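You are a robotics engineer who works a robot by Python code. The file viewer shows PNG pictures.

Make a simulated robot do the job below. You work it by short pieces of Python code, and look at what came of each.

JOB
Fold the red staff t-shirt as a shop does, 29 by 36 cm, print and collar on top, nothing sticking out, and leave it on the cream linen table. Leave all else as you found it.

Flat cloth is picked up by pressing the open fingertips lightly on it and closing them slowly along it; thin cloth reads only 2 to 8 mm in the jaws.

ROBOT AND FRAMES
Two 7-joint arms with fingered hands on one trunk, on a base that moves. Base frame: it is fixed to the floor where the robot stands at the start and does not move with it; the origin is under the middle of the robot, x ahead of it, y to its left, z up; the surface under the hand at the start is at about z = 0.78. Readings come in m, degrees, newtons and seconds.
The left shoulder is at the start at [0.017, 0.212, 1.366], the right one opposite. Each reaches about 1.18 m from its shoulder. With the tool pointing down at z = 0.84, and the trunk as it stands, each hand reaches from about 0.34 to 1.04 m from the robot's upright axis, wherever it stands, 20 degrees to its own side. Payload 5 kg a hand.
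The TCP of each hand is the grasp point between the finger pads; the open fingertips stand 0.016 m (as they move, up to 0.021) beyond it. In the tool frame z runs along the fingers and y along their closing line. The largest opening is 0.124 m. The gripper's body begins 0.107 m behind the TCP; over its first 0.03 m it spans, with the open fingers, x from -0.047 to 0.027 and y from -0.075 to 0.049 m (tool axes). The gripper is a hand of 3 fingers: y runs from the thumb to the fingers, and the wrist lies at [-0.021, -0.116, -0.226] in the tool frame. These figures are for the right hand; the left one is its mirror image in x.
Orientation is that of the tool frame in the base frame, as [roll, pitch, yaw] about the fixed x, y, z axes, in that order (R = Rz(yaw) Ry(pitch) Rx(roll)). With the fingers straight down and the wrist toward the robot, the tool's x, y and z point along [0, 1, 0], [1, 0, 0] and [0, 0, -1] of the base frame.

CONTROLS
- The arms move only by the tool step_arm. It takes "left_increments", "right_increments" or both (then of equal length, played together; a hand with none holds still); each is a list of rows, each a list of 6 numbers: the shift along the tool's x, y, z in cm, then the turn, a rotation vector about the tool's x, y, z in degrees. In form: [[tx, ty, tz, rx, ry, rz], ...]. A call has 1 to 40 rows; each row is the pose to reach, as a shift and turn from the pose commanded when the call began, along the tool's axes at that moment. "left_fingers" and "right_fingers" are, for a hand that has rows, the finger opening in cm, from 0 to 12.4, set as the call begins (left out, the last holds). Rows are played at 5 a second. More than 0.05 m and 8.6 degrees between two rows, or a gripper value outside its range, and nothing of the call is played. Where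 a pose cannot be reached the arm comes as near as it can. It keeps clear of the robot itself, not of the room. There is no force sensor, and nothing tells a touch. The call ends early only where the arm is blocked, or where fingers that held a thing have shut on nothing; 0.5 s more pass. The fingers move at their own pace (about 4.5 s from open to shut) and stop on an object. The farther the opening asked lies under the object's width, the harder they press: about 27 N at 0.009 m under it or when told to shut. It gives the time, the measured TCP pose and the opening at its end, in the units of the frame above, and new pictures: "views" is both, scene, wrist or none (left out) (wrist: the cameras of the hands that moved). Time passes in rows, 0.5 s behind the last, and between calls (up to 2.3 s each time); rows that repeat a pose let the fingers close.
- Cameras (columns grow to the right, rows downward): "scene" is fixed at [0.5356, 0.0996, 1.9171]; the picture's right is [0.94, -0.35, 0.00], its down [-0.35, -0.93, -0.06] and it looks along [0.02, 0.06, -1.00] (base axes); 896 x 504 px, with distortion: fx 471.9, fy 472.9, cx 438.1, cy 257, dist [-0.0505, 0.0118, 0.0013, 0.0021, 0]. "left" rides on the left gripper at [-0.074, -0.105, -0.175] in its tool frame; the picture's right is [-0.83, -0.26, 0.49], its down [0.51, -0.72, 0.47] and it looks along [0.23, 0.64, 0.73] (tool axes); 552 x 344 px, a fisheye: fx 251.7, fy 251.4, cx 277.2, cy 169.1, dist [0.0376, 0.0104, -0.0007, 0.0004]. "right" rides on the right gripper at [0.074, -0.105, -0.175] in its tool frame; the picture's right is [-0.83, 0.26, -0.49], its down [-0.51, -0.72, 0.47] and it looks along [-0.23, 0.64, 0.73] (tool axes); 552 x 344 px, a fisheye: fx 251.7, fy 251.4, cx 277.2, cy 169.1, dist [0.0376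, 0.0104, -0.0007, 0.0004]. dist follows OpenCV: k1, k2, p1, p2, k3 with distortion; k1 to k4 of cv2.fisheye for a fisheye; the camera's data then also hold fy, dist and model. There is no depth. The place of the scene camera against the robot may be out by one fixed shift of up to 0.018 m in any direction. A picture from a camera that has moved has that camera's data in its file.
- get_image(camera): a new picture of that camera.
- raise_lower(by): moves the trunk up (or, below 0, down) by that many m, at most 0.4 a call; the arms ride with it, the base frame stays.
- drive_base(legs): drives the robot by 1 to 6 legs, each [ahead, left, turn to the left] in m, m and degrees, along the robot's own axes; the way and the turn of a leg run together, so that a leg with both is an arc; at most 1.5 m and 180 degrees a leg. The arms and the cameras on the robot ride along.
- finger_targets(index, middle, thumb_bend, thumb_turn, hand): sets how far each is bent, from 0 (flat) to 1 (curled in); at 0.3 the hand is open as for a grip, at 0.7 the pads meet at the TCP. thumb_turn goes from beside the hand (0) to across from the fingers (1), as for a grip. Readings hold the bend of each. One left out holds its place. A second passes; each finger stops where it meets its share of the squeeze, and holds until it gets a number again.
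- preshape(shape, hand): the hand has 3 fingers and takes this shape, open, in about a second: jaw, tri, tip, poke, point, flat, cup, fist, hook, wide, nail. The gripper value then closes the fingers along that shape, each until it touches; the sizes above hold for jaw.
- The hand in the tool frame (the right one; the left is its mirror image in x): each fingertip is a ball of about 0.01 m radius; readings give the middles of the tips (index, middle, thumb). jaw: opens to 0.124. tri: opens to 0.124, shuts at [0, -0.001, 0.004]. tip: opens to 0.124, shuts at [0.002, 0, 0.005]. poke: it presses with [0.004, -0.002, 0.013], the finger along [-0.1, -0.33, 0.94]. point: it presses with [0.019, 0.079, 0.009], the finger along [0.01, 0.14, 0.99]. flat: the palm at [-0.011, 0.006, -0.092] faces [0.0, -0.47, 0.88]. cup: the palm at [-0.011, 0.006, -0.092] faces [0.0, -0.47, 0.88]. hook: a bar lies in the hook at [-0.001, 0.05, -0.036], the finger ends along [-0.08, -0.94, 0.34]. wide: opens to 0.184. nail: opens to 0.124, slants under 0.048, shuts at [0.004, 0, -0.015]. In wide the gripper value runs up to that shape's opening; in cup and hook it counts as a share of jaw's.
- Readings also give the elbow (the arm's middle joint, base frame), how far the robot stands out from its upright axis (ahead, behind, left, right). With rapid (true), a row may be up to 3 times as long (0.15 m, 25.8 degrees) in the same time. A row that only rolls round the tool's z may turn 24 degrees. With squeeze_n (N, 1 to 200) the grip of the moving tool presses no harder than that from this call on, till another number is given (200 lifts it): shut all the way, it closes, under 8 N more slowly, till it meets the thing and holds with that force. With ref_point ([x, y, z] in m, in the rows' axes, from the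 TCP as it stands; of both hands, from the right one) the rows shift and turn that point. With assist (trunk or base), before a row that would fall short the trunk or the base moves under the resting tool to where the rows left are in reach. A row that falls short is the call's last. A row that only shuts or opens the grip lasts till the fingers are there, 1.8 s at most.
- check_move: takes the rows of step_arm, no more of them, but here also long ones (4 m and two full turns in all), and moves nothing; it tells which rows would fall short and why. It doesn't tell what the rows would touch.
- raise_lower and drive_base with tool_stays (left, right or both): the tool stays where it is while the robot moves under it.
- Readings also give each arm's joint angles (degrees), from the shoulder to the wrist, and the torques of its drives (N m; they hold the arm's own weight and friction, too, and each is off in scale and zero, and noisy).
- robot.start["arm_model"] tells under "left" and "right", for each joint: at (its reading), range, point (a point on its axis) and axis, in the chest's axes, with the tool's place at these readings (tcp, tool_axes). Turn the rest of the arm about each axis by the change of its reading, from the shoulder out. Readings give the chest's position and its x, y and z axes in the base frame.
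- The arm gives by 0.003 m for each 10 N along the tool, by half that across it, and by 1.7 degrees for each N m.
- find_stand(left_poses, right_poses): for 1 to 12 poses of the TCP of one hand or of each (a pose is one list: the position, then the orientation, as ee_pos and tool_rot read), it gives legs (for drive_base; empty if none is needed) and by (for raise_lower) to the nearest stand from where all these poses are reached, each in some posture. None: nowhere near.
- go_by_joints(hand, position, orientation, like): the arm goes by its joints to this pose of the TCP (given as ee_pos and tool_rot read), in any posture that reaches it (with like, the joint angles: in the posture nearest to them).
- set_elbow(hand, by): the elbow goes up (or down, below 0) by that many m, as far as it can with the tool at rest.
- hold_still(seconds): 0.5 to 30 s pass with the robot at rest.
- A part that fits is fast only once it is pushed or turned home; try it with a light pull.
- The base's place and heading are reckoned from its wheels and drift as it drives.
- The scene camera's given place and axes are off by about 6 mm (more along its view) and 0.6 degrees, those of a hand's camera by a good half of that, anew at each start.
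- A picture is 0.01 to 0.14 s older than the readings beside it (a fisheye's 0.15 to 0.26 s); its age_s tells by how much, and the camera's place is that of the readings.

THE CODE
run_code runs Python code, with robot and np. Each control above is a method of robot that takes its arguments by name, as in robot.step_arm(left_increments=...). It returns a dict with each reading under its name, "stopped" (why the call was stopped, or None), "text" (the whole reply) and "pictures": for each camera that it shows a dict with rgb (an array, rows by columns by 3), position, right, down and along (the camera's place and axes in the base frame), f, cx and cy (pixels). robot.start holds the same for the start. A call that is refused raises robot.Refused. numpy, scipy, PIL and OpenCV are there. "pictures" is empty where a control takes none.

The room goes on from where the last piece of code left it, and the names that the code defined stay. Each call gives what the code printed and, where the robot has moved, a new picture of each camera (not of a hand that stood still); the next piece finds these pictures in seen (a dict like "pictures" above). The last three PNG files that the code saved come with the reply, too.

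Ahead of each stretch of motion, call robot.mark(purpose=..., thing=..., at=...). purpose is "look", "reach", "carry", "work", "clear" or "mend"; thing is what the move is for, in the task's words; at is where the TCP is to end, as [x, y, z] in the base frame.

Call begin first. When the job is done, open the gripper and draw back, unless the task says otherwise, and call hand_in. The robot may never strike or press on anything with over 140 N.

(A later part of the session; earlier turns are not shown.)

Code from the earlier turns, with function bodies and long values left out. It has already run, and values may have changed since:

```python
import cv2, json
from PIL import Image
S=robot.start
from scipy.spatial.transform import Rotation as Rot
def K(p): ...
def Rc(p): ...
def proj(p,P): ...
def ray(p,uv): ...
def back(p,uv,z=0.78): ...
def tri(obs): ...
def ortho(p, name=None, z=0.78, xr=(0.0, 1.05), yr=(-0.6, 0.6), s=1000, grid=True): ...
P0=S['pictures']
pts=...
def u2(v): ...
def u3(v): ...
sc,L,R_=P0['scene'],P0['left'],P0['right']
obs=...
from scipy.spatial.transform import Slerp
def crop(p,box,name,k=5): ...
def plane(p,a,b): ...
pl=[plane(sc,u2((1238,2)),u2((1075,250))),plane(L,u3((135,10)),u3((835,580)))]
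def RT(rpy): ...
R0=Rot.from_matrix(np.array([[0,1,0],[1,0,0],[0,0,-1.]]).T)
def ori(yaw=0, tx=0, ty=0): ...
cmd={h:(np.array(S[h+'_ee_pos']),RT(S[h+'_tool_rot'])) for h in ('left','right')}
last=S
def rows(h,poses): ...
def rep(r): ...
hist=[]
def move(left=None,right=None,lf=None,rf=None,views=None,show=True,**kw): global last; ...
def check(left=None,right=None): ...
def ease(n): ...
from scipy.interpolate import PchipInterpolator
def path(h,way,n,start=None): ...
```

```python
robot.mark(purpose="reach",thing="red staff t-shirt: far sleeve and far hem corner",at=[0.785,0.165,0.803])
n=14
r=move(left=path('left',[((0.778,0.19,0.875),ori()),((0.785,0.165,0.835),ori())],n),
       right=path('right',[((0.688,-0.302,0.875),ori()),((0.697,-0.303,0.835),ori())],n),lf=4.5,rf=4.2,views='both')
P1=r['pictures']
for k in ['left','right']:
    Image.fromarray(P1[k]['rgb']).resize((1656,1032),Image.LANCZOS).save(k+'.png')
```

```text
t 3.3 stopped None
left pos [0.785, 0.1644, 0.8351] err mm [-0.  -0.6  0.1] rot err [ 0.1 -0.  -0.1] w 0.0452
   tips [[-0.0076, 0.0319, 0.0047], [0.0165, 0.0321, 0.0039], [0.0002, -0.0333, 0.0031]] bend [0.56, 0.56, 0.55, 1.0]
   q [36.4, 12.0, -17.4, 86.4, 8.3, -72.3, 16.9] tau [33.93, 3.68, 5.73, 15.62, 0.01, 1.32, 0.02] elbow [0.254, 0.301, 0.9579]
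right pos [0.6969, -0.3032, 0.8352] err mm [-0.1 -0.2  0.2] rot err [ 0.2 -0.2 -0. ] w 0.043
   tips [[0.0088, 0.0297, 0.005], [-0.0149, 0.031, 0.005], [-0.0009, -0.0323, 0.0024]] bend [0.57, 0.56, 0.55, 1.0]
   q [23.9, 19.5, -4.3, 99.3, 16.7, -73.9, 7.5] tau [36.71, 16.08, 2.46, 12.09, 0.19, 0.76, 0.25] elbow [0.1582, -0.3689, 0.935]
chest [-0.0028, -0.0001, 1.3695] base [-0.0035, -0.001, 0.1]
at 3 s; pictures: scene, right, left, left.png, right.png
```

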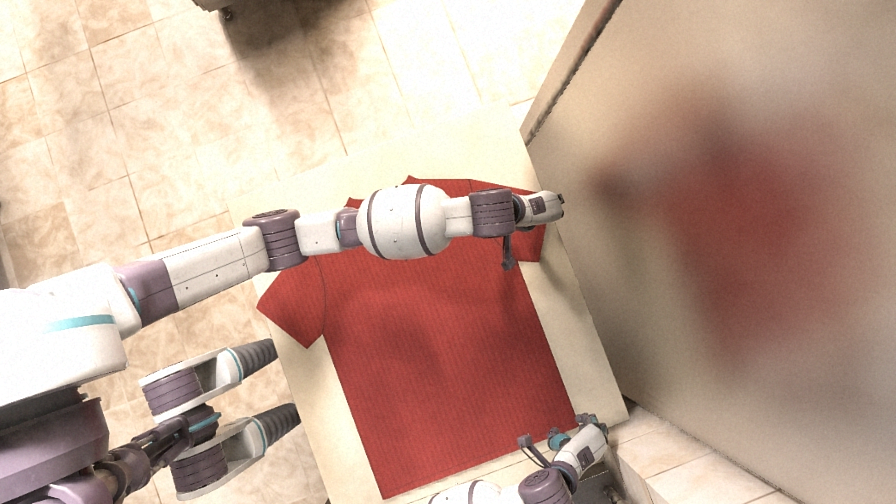

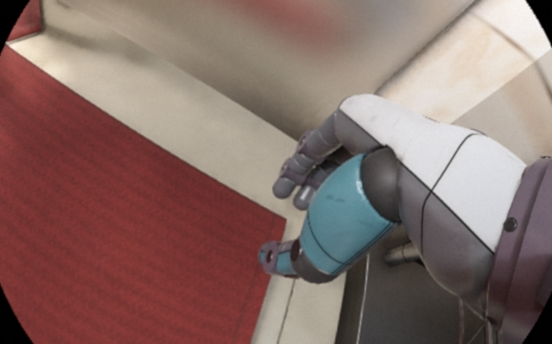

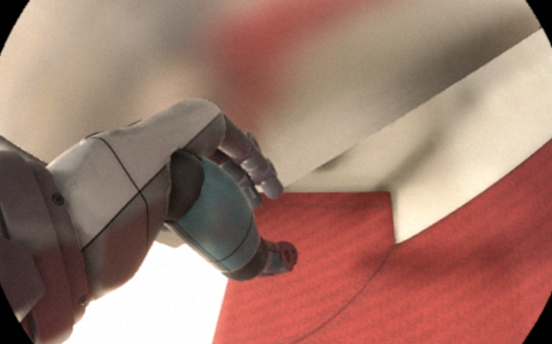

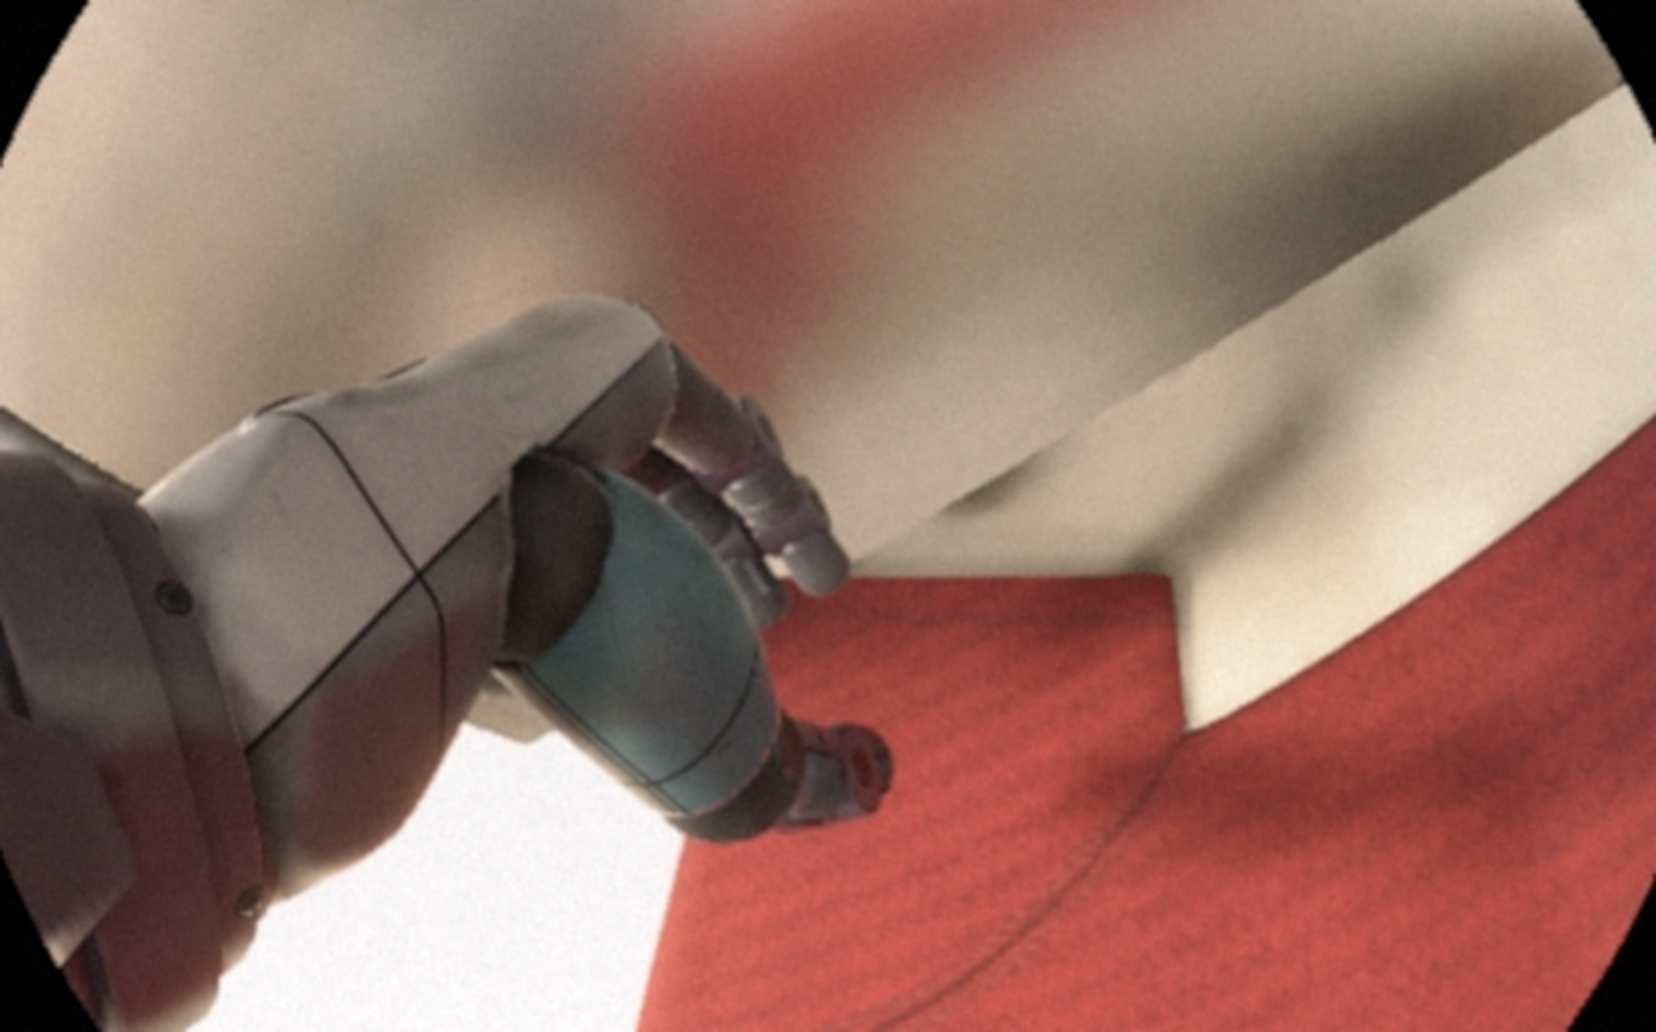

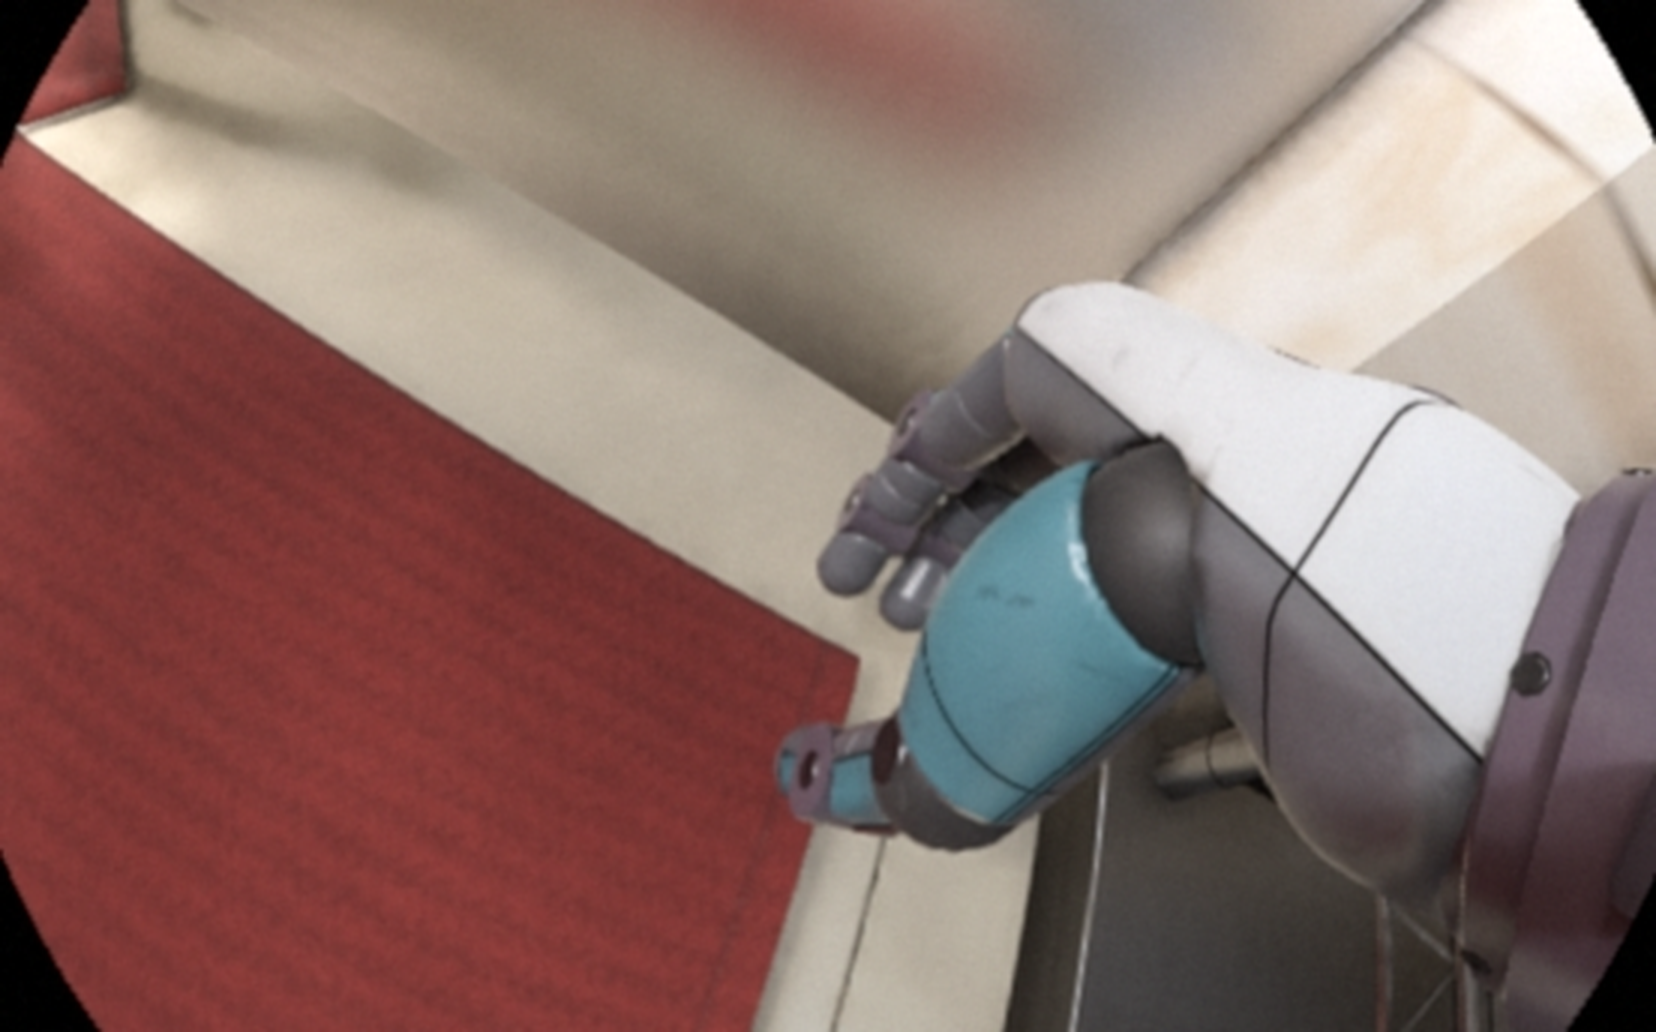

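```python
def tipsW(r,h): return np.array(r[h+'_ee_pos'])+RT(r[h+'_tool_rot']).apply(np.array(r[h+'_fingertips']))
for h in ('left','right'):
    print(h,'tips px x3',((proj(P1[h],tipsW(last,h))+.5)*3-.5).round(0), tipsW(last,h).round(4))
print('pit',tri([(L,u3((1451,486))),(P1['left'],u3((1187,734)))]))
print('cuff_lo',tri([(L,u3((1418,386))),(P1['left'],u3((1171,575)))]))
print('hem',tri([(R_,u3((801,618))),(P1['right'],u3((860,659)))]))
print('pit R',tri([(R_,u3((170,228))),(P1['right'],u3((17,127)))]))
print('pit LR',tri([(P1['left'],u3((1187,734))),(P1['right'],u3((17,127)))]))
for z in (0.78,0.785,0.79): print(z,back(P1['right'],u3((860,659)),z),back(P1['left'],u3((1187,734)),z),back(P1['left'],u3((1171,575)),z))
ortho(seen['scene'],'o_scene.png',z=0.787)
```

```text
left tips px x3 [[825. 570.]
 [761. 605.]
 [860. 769.]] [[0.8169 0.1568 0.8304]
 [0.8171 0.1809 0.8312]
 [0.7517 0.1647 0.832 ]]
right tips px x3 [[833. 574.]
 [895. 607.]
 [807. 767.]] [[ 0.7266 -0.2944  0.8303]
 [ 0.7279 -0.3181  0.8303]
 [ 0.6646 -0.3041  0.8327]]
pit (array([0.73373013, 0.08427505, 0.77542845]), [np.float64(0.000704229299972728), np.float64(0.0007042292999726579)])
cuff_lo (array([0.77987669, 0.06409529, 0.78172797]), [np.float64(0.0006120110090255917), np.float64(0.000612011009025846)])
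hem (array([ 0.72086224, -0.32290425,  0.80473298]), [np.float64(0.0005455769550298415), np.float64(0.0005455769550301334)])
pit R (array([0.73185942, 0.0863151 , 0.79034332]), [np.float64(0.0001889183886939895), np.float64(0.00018891838869393245)])
pit LR (array([0.73085401, 0.08476098, 0.79130488]), [np.float64(0.0001538663073901213), np.float64(0.00015386630739024909)])
0.78 [[ 0.73576338 -0.33377098  0.78      ]] [[0.73336503 0.08451259 0.78      ]] [[0.78131136 0.06391334 0.78      ]]
0.785 [[ 0.73262206 -0.33153128  0.785     ]] [[0.73218689 0.08464041 0.785     ]] [[0.77909227 0.06448839 0.785     ]]
0.79 [[ 0.72948075 -0.32929158  0.79      ]] [[0.73100875 0.08476823 0.79      ]] [[0.77687317 0.06506343 0.79      ]]
at 3 s; pictures: o_scene.png
```

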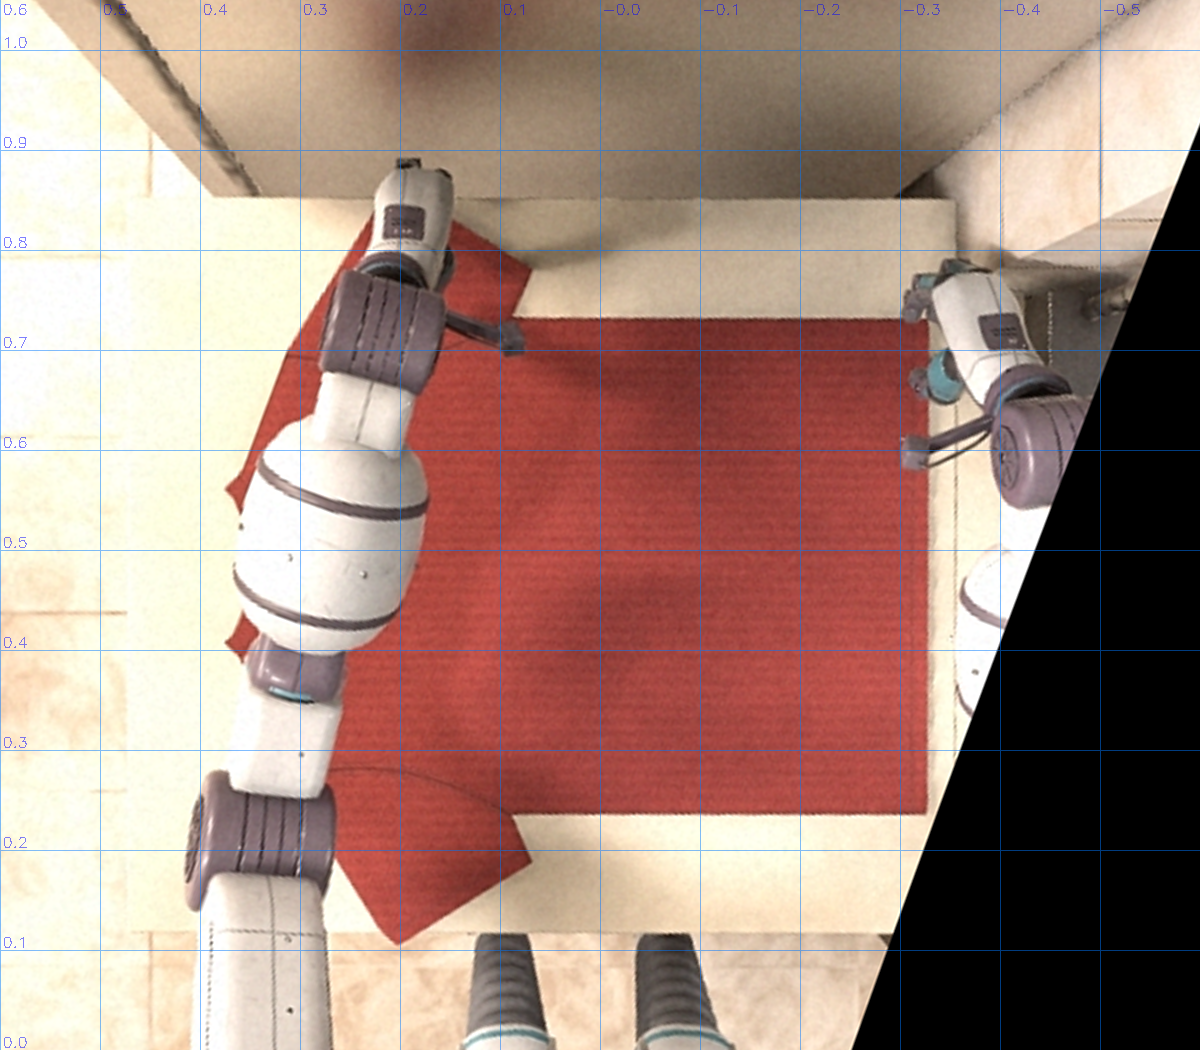

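```python
n=6
r=move(left=path('left',[((0.785,0.163,0.799),ori(ty=-1.5))],n),
       right=path('right',[((0.694,-0.300,0.799),ori(ty=-2))],n))
```

```text
t 5.2 stopped None
left pos [0.7848, 0.1632, 0.7993] err mm [-0.2  0.2  0.3] rot err [-0.   0.2  0.2] w 0.0452
   tips [[-0.0076, 0.0319, 0.0047], [0.0165, 0.0321, 0.0039], [0.0002, -0.0333, 0.0031]] bend [0.56, 0.56, 0.55, 1.0]
   q [34.7, 11.5, -17.7, 83.7, 6.8, -67.0, 17.5] tau [32.31, 4.52, 4.83, 14.34, -0.1, 1.02, 0.09] elbow [0.2422, 0.2962, 0.9508]
right pos [0.694, -0.3, 0.8009] err mm [0.  0.  1.9] rot err [-0.1  0.1 -0. ] w 0.042
   tips [[0.0088, 0.0297, 0.005], [-0.0149, 0.031, 0.005], [0.0009, -0.0326, 0.0032]] bend [0.57, 0.56, 0.56, 1.0]
   q [21.6, 18.7, -4.7, 97.5, 15.2, -68.1, 7.3] tau [33.23, 15.59, 1.53, 10.52, 0.17, 0.48, 0.25] elbow [0.1402, -0.3621, 0.927]
chest [-0.0035, 0.0002, 1.3696] base [-0.0035, -0.001, 0.1]
at 5 s; pictures: scene, right, left
```

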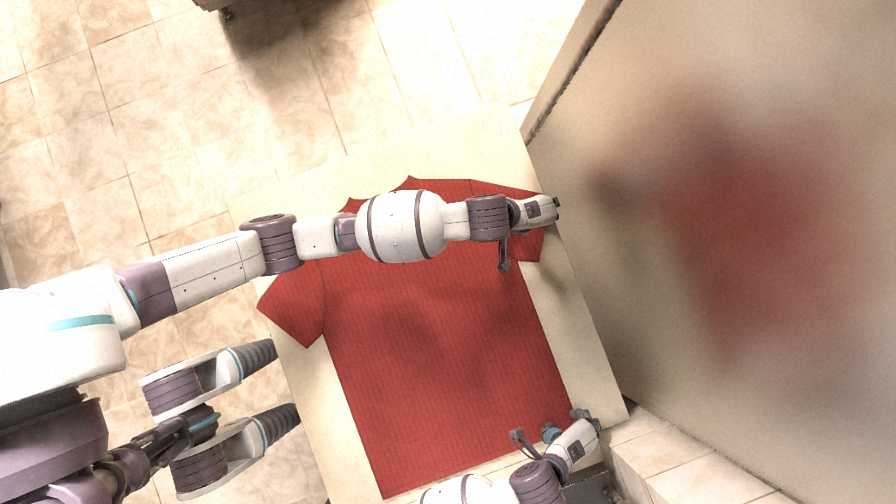

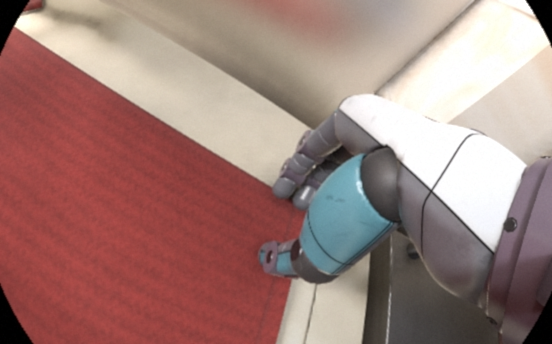

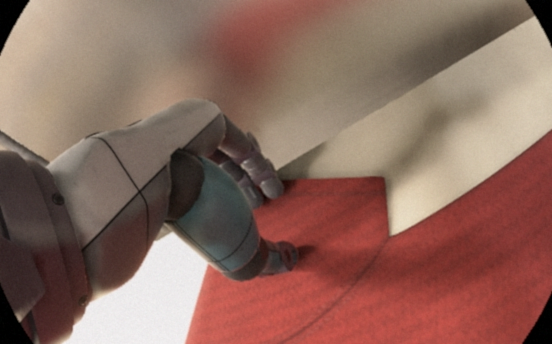

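```python
r=move(left=[((0.785,0.163,0.796),ori(ty=-1.5))],views='wrist')
crop(r['pictures']['left'],(180,110,420,310),'c1.png',5)
crop(seen['right'],(180,110,420,310),'c2.png',5)
```

```text
t 5.8 stopped None
left pos [0.7844, 0.1632, 0.7995] err mm [-0.6  0.2  3.5] rot err [-0.   0.3  0.2] w 0.0437
   tips [[-0.0076, 0.0319, 0.0047], [0.0165, 0.0321, 0.0039], [0.0002, -0.0321, 0.0043]] bend [0.56, 0.56, 0.56, 1.0]
   q [34.7, 11.5, -17.6, 83.6, 6.9, -67.1, 17.4] tau [28.77, 4.15, 3.62, 11.88, -0.04, 0.42, -0.06] elbow [0.2422, 0.2962, 0.9508]
right pos [0.6934, -0.3001, 0.8009] err mm [-0.6 -0.1  1.9] rot err [-0.1  0.2 -0. ] w 0.0403
   tips [[0.0088, 0.0297, 0.005], [-0.0149, 0.031, 0.005], [0.0002, -0.0314, 0.004]] bend [0.57, 0.56, 0.58, 1.0]
   q [21.6, 18.7, -4.7, 97.4, 15.2, -68.3, 7.3] tau [31.73, 14.57, 1.24, 9.63, 0.14, 0.26, 0.2] elbow [0.1401, -0.3619, 0.9281]
chest [-0.0041, -0.0001, 1.3698] base [-0.0035, -0.001, 0.1]
at 6 s; pictures: scene, c1.png, c2.png
```

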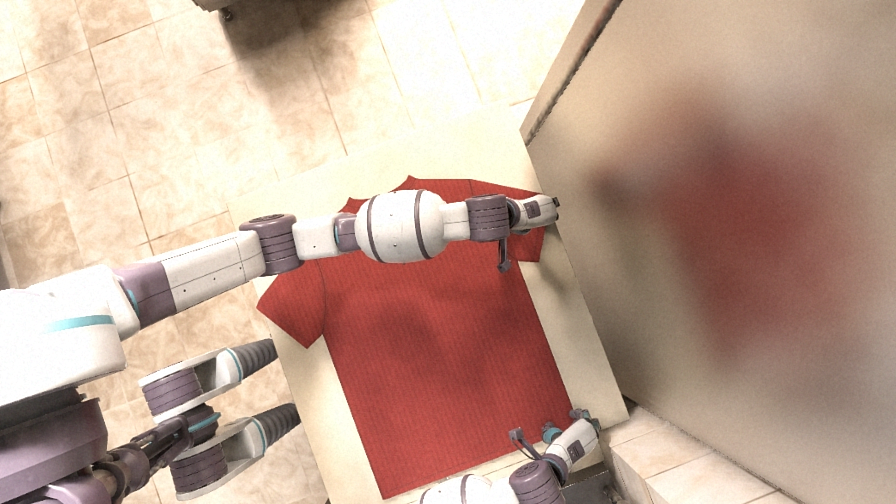

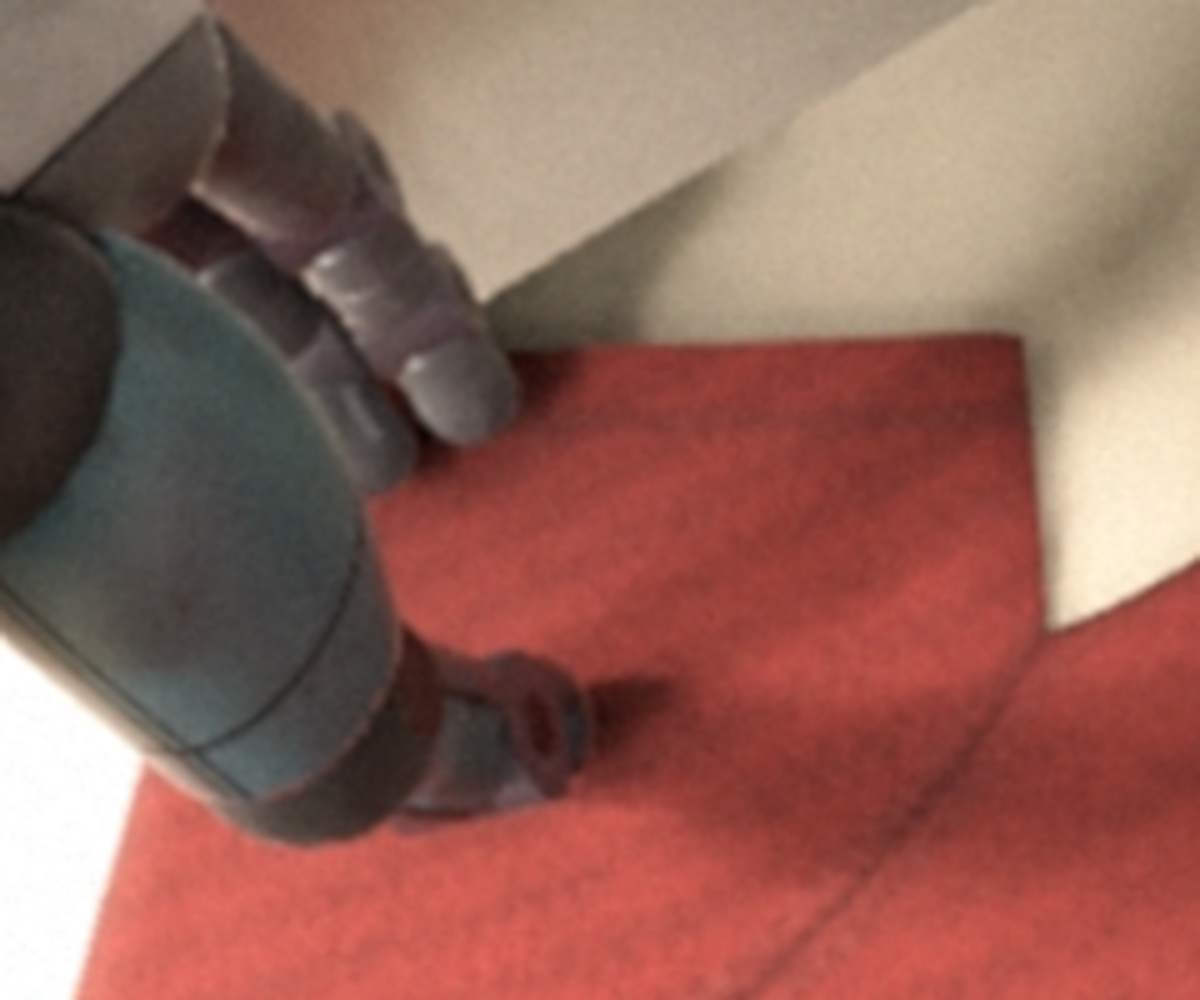

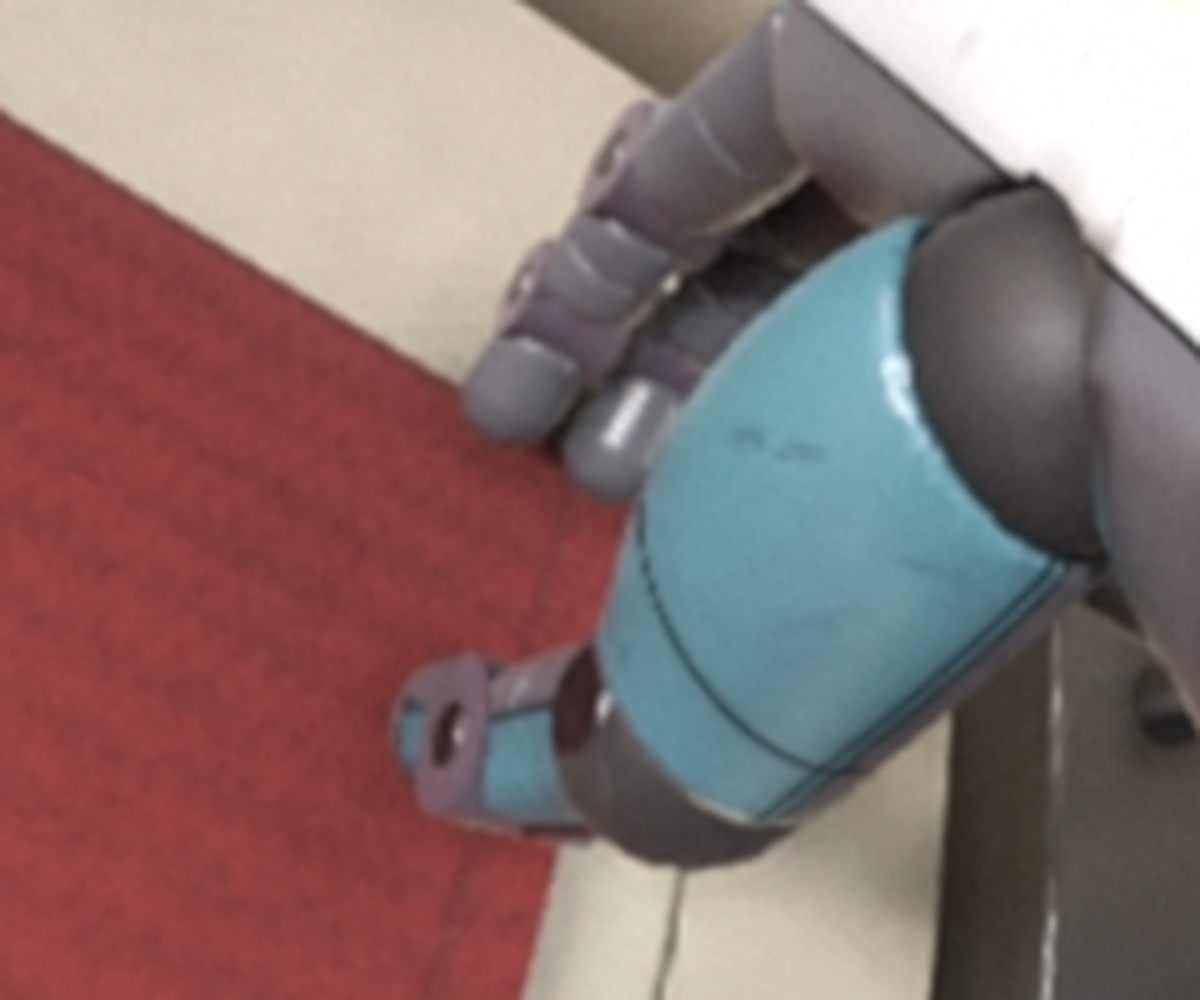

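```python
def lin(h,p,R,n,hold=0):
    p0,r0=cmd[h]; s=Slerp([0,1],Rot.concatenate([r0,R])); t=np.arange(1,n+1)/n
    o=[(p0+(np.array(p)-p0)*a,s(a)) for a in t]
    return o+[o[-1]]*hold
r=move(left=lin('left',(0.767,0.163,0.7975),ori(ty=-1.5),8,3),right=lin('right',(0.678,-0.300,0.799),ori(ty=-2),8,3),lf=0,rf=0,views='both')
crop(r['pictures']['left'],(180,110,420,310),'c1.png',5)
crop(r['pictures']['right'],(180,110,420,310),'c2.png',5)
```

```text
t 8.4 stopped None
left pos [0.7662, 0.1622, 0.7988] err mm [-0.8 -0.8  1.3] rot err [-0.1  0.2  0.2] w 0.0
   tips [[-0.0083, 0.0002, 0.0036], [0.017, 0.003, 0.0047], [0.0017, -0.0077, 0.0042]] bend [0.71, 0.71, 0.7, 1.0]
   q [32.5, 12.0, -17.5, 87.0, 6.5, -68.0, 18.0] tau [29.93, 5.61, 5.16, 13.91, -0.43, 1.01, 0.01] elbow [0.226, 0.3001, 0.9429]
right pos [0.6778, -0.2997, 0.8008] err mm [-0.2  0.3  1.8] rot err [-0.1 -0.  -0. ] w 0.0
   tips [[0.0103, 0.003, 0.005], [-0.0154, 0.0039, 0.0039], [-0.0012, -0.0055, 0.0035]] bend [0.7, 0.71, 0.7, 1.0]
   q [19.6, 19.0, -4.3, 99.9, 15.2, -68.4, 7.7] tau [31.42, 16.17, 2.37, 10.42, -0.32, 0.47, 0.2] elbow [0.1249, -0.3651, 0.9239]
chest [-0.0033, -0.0001, 1.3693] base [-0.0035, -0.001, 0.1]
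at 8 s; pictures: scene, right, left, c1.png, c2.png
```

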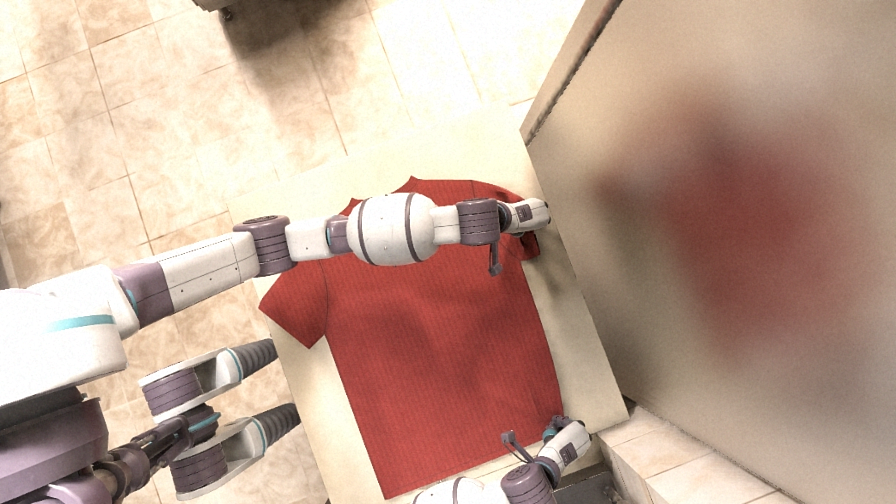

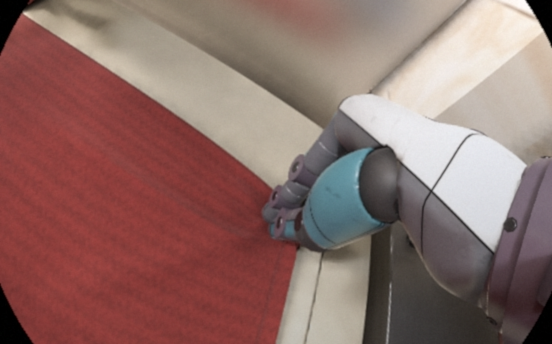

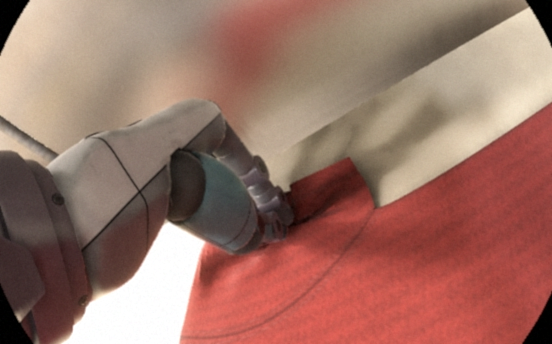

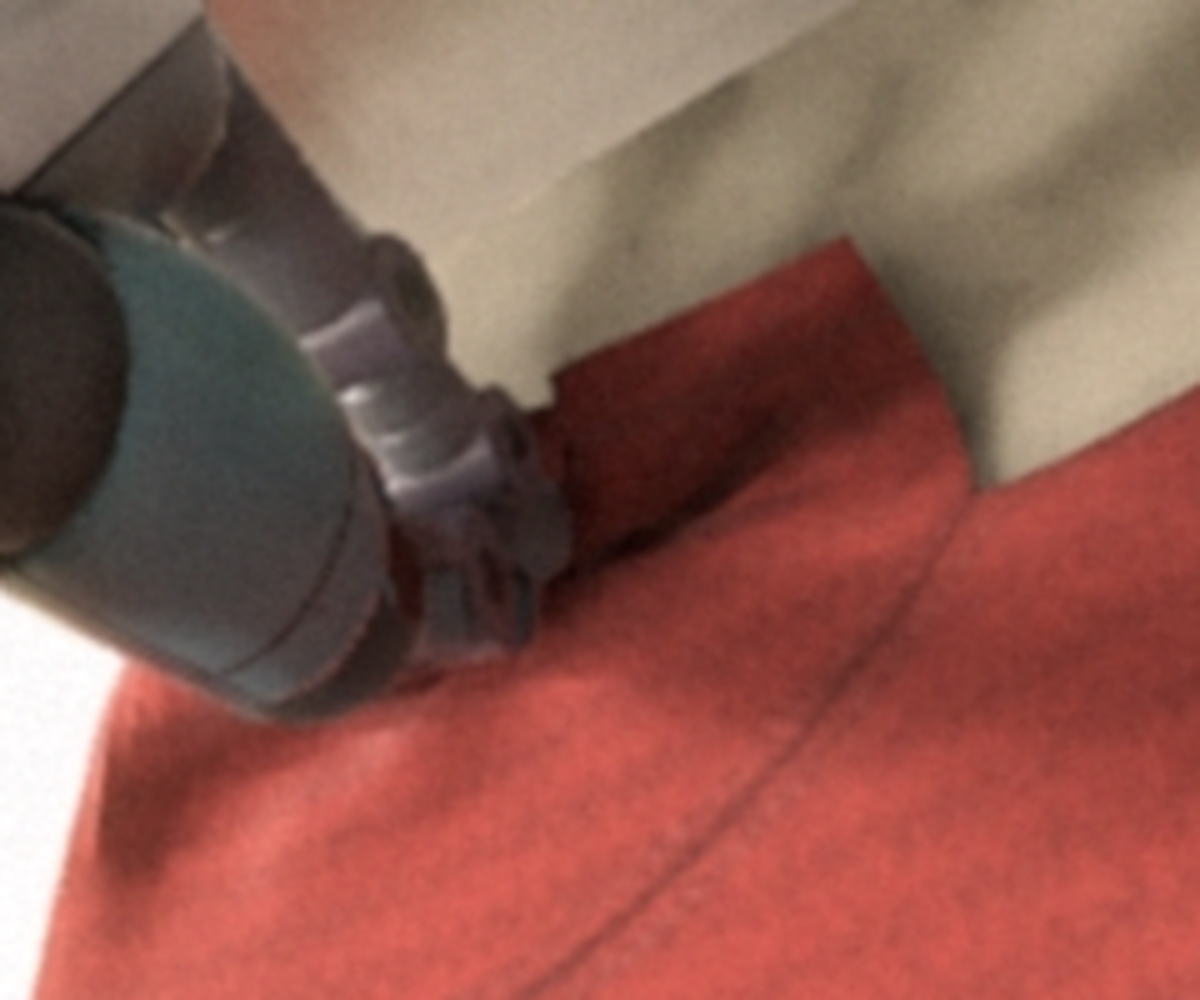

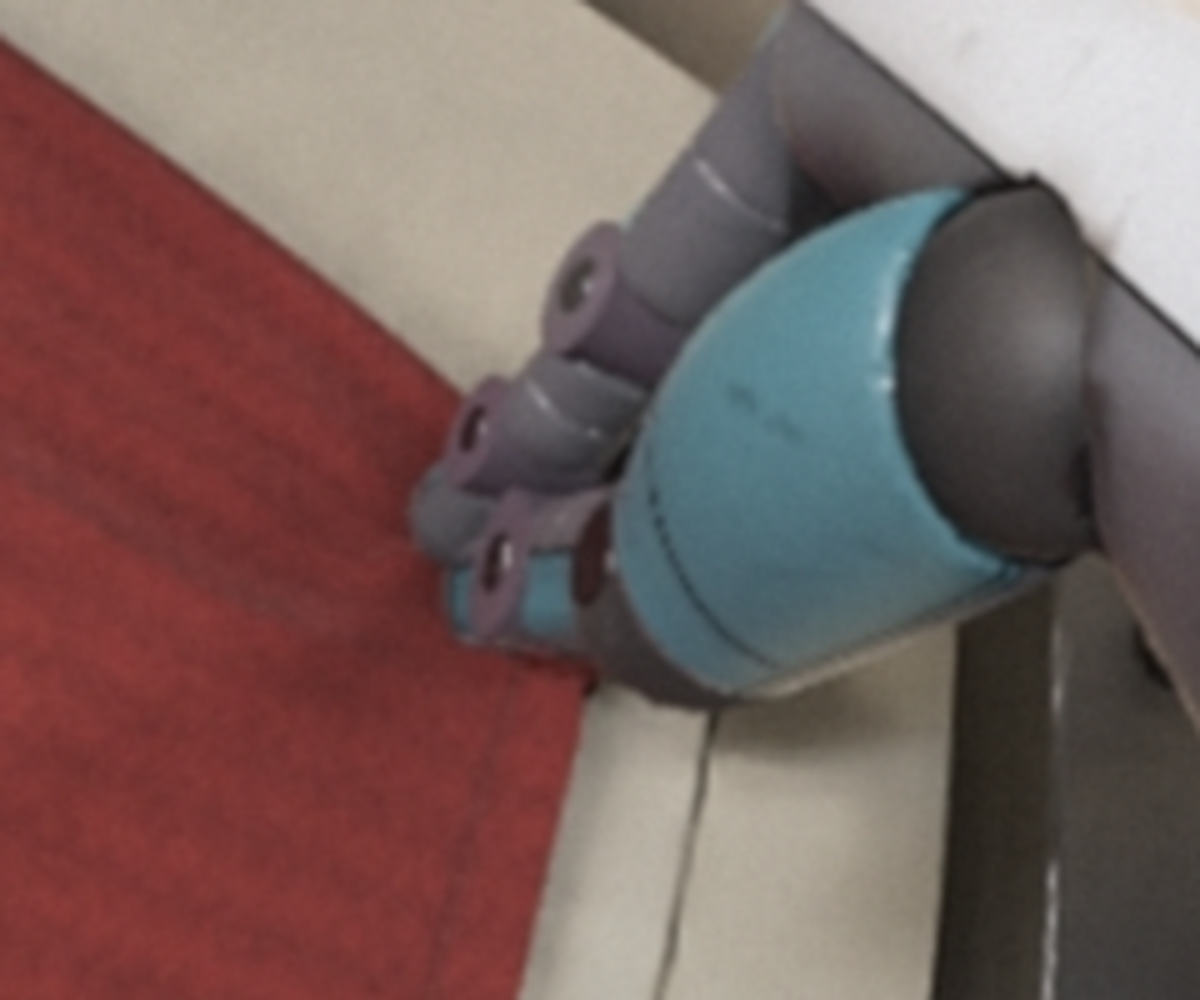

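```python
robot.mark(purpose="work",thing="red staff t-shirt: fold the far side in",at=[0.50,0.163,0.815])
n=7
r=move(left=path('left',[((0.757,0.163,0.835),ori(ty=-3)),((0.725,0.163,0.878),ori(ty=-7))],n),
       right=path('right',[((0.675,-0.301,0.813),ori(ty=-3)),((0.664,-0.303,0.830),ori(ty=-7))],n),views='both')
ortho(r['pictures']['scene'],'o_scene.png',z=0.787)
for k in ['left','right']:
    Image.fromarray(r['pictures'][k]['rgb']).resize((1380,860),Image.LANCZOS).save(k+'.png')
```

```text
t 10.4 stopped None
left pos [0.7247, 0.1637, 0.8782] err mm [-0.3  0.7  0.2] rot err [ 0.1 -0.1 -0. ] w 0.0
   tips [[-0.0089, -0.0012, 0.0043], [0.017, 0.003, 0.0047], [0.0017, -0.0077, 0.0042]] bend [0.71, 0.71, 0.7, 1.0]
   q [27.9, 14.1, -16.2, 102.8, 5.0, -73.3, 19.4] tau [29.35, 4.33, 5.85, 15.32, -0.19, 1.24, 0.04] elbow [0.19, 0.319, 0.9311]
right pos [0.6638, -0.3031, 0.8313] err mm [-0.2 -0.1  1.3] rot err [0.1 0.2 0. ] w 0.0
   tips [[0.0103, 0.003, 0.005], [-0.0154, 0.0039, 0.0039], [-0.0012, -0.0055, 0.0035]] bend [0.7, 0.71, 0.7, 1.0]
   q [16.2, 19.8, -2.5, 106.1, 15.2, -66.7, 8.3] tau [31.76, 16.22, 2.39, 11.78, -0.08, 0.76, 0.26] elbow [0.099, -0.3719, 0.9211]
chest [-0.003, 0.0001, 1.3693] base [-0.0035, -0.001, 0.1]
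at 11 s; pictures: scene, right, left, o_scene.png, left.png, right.png
```

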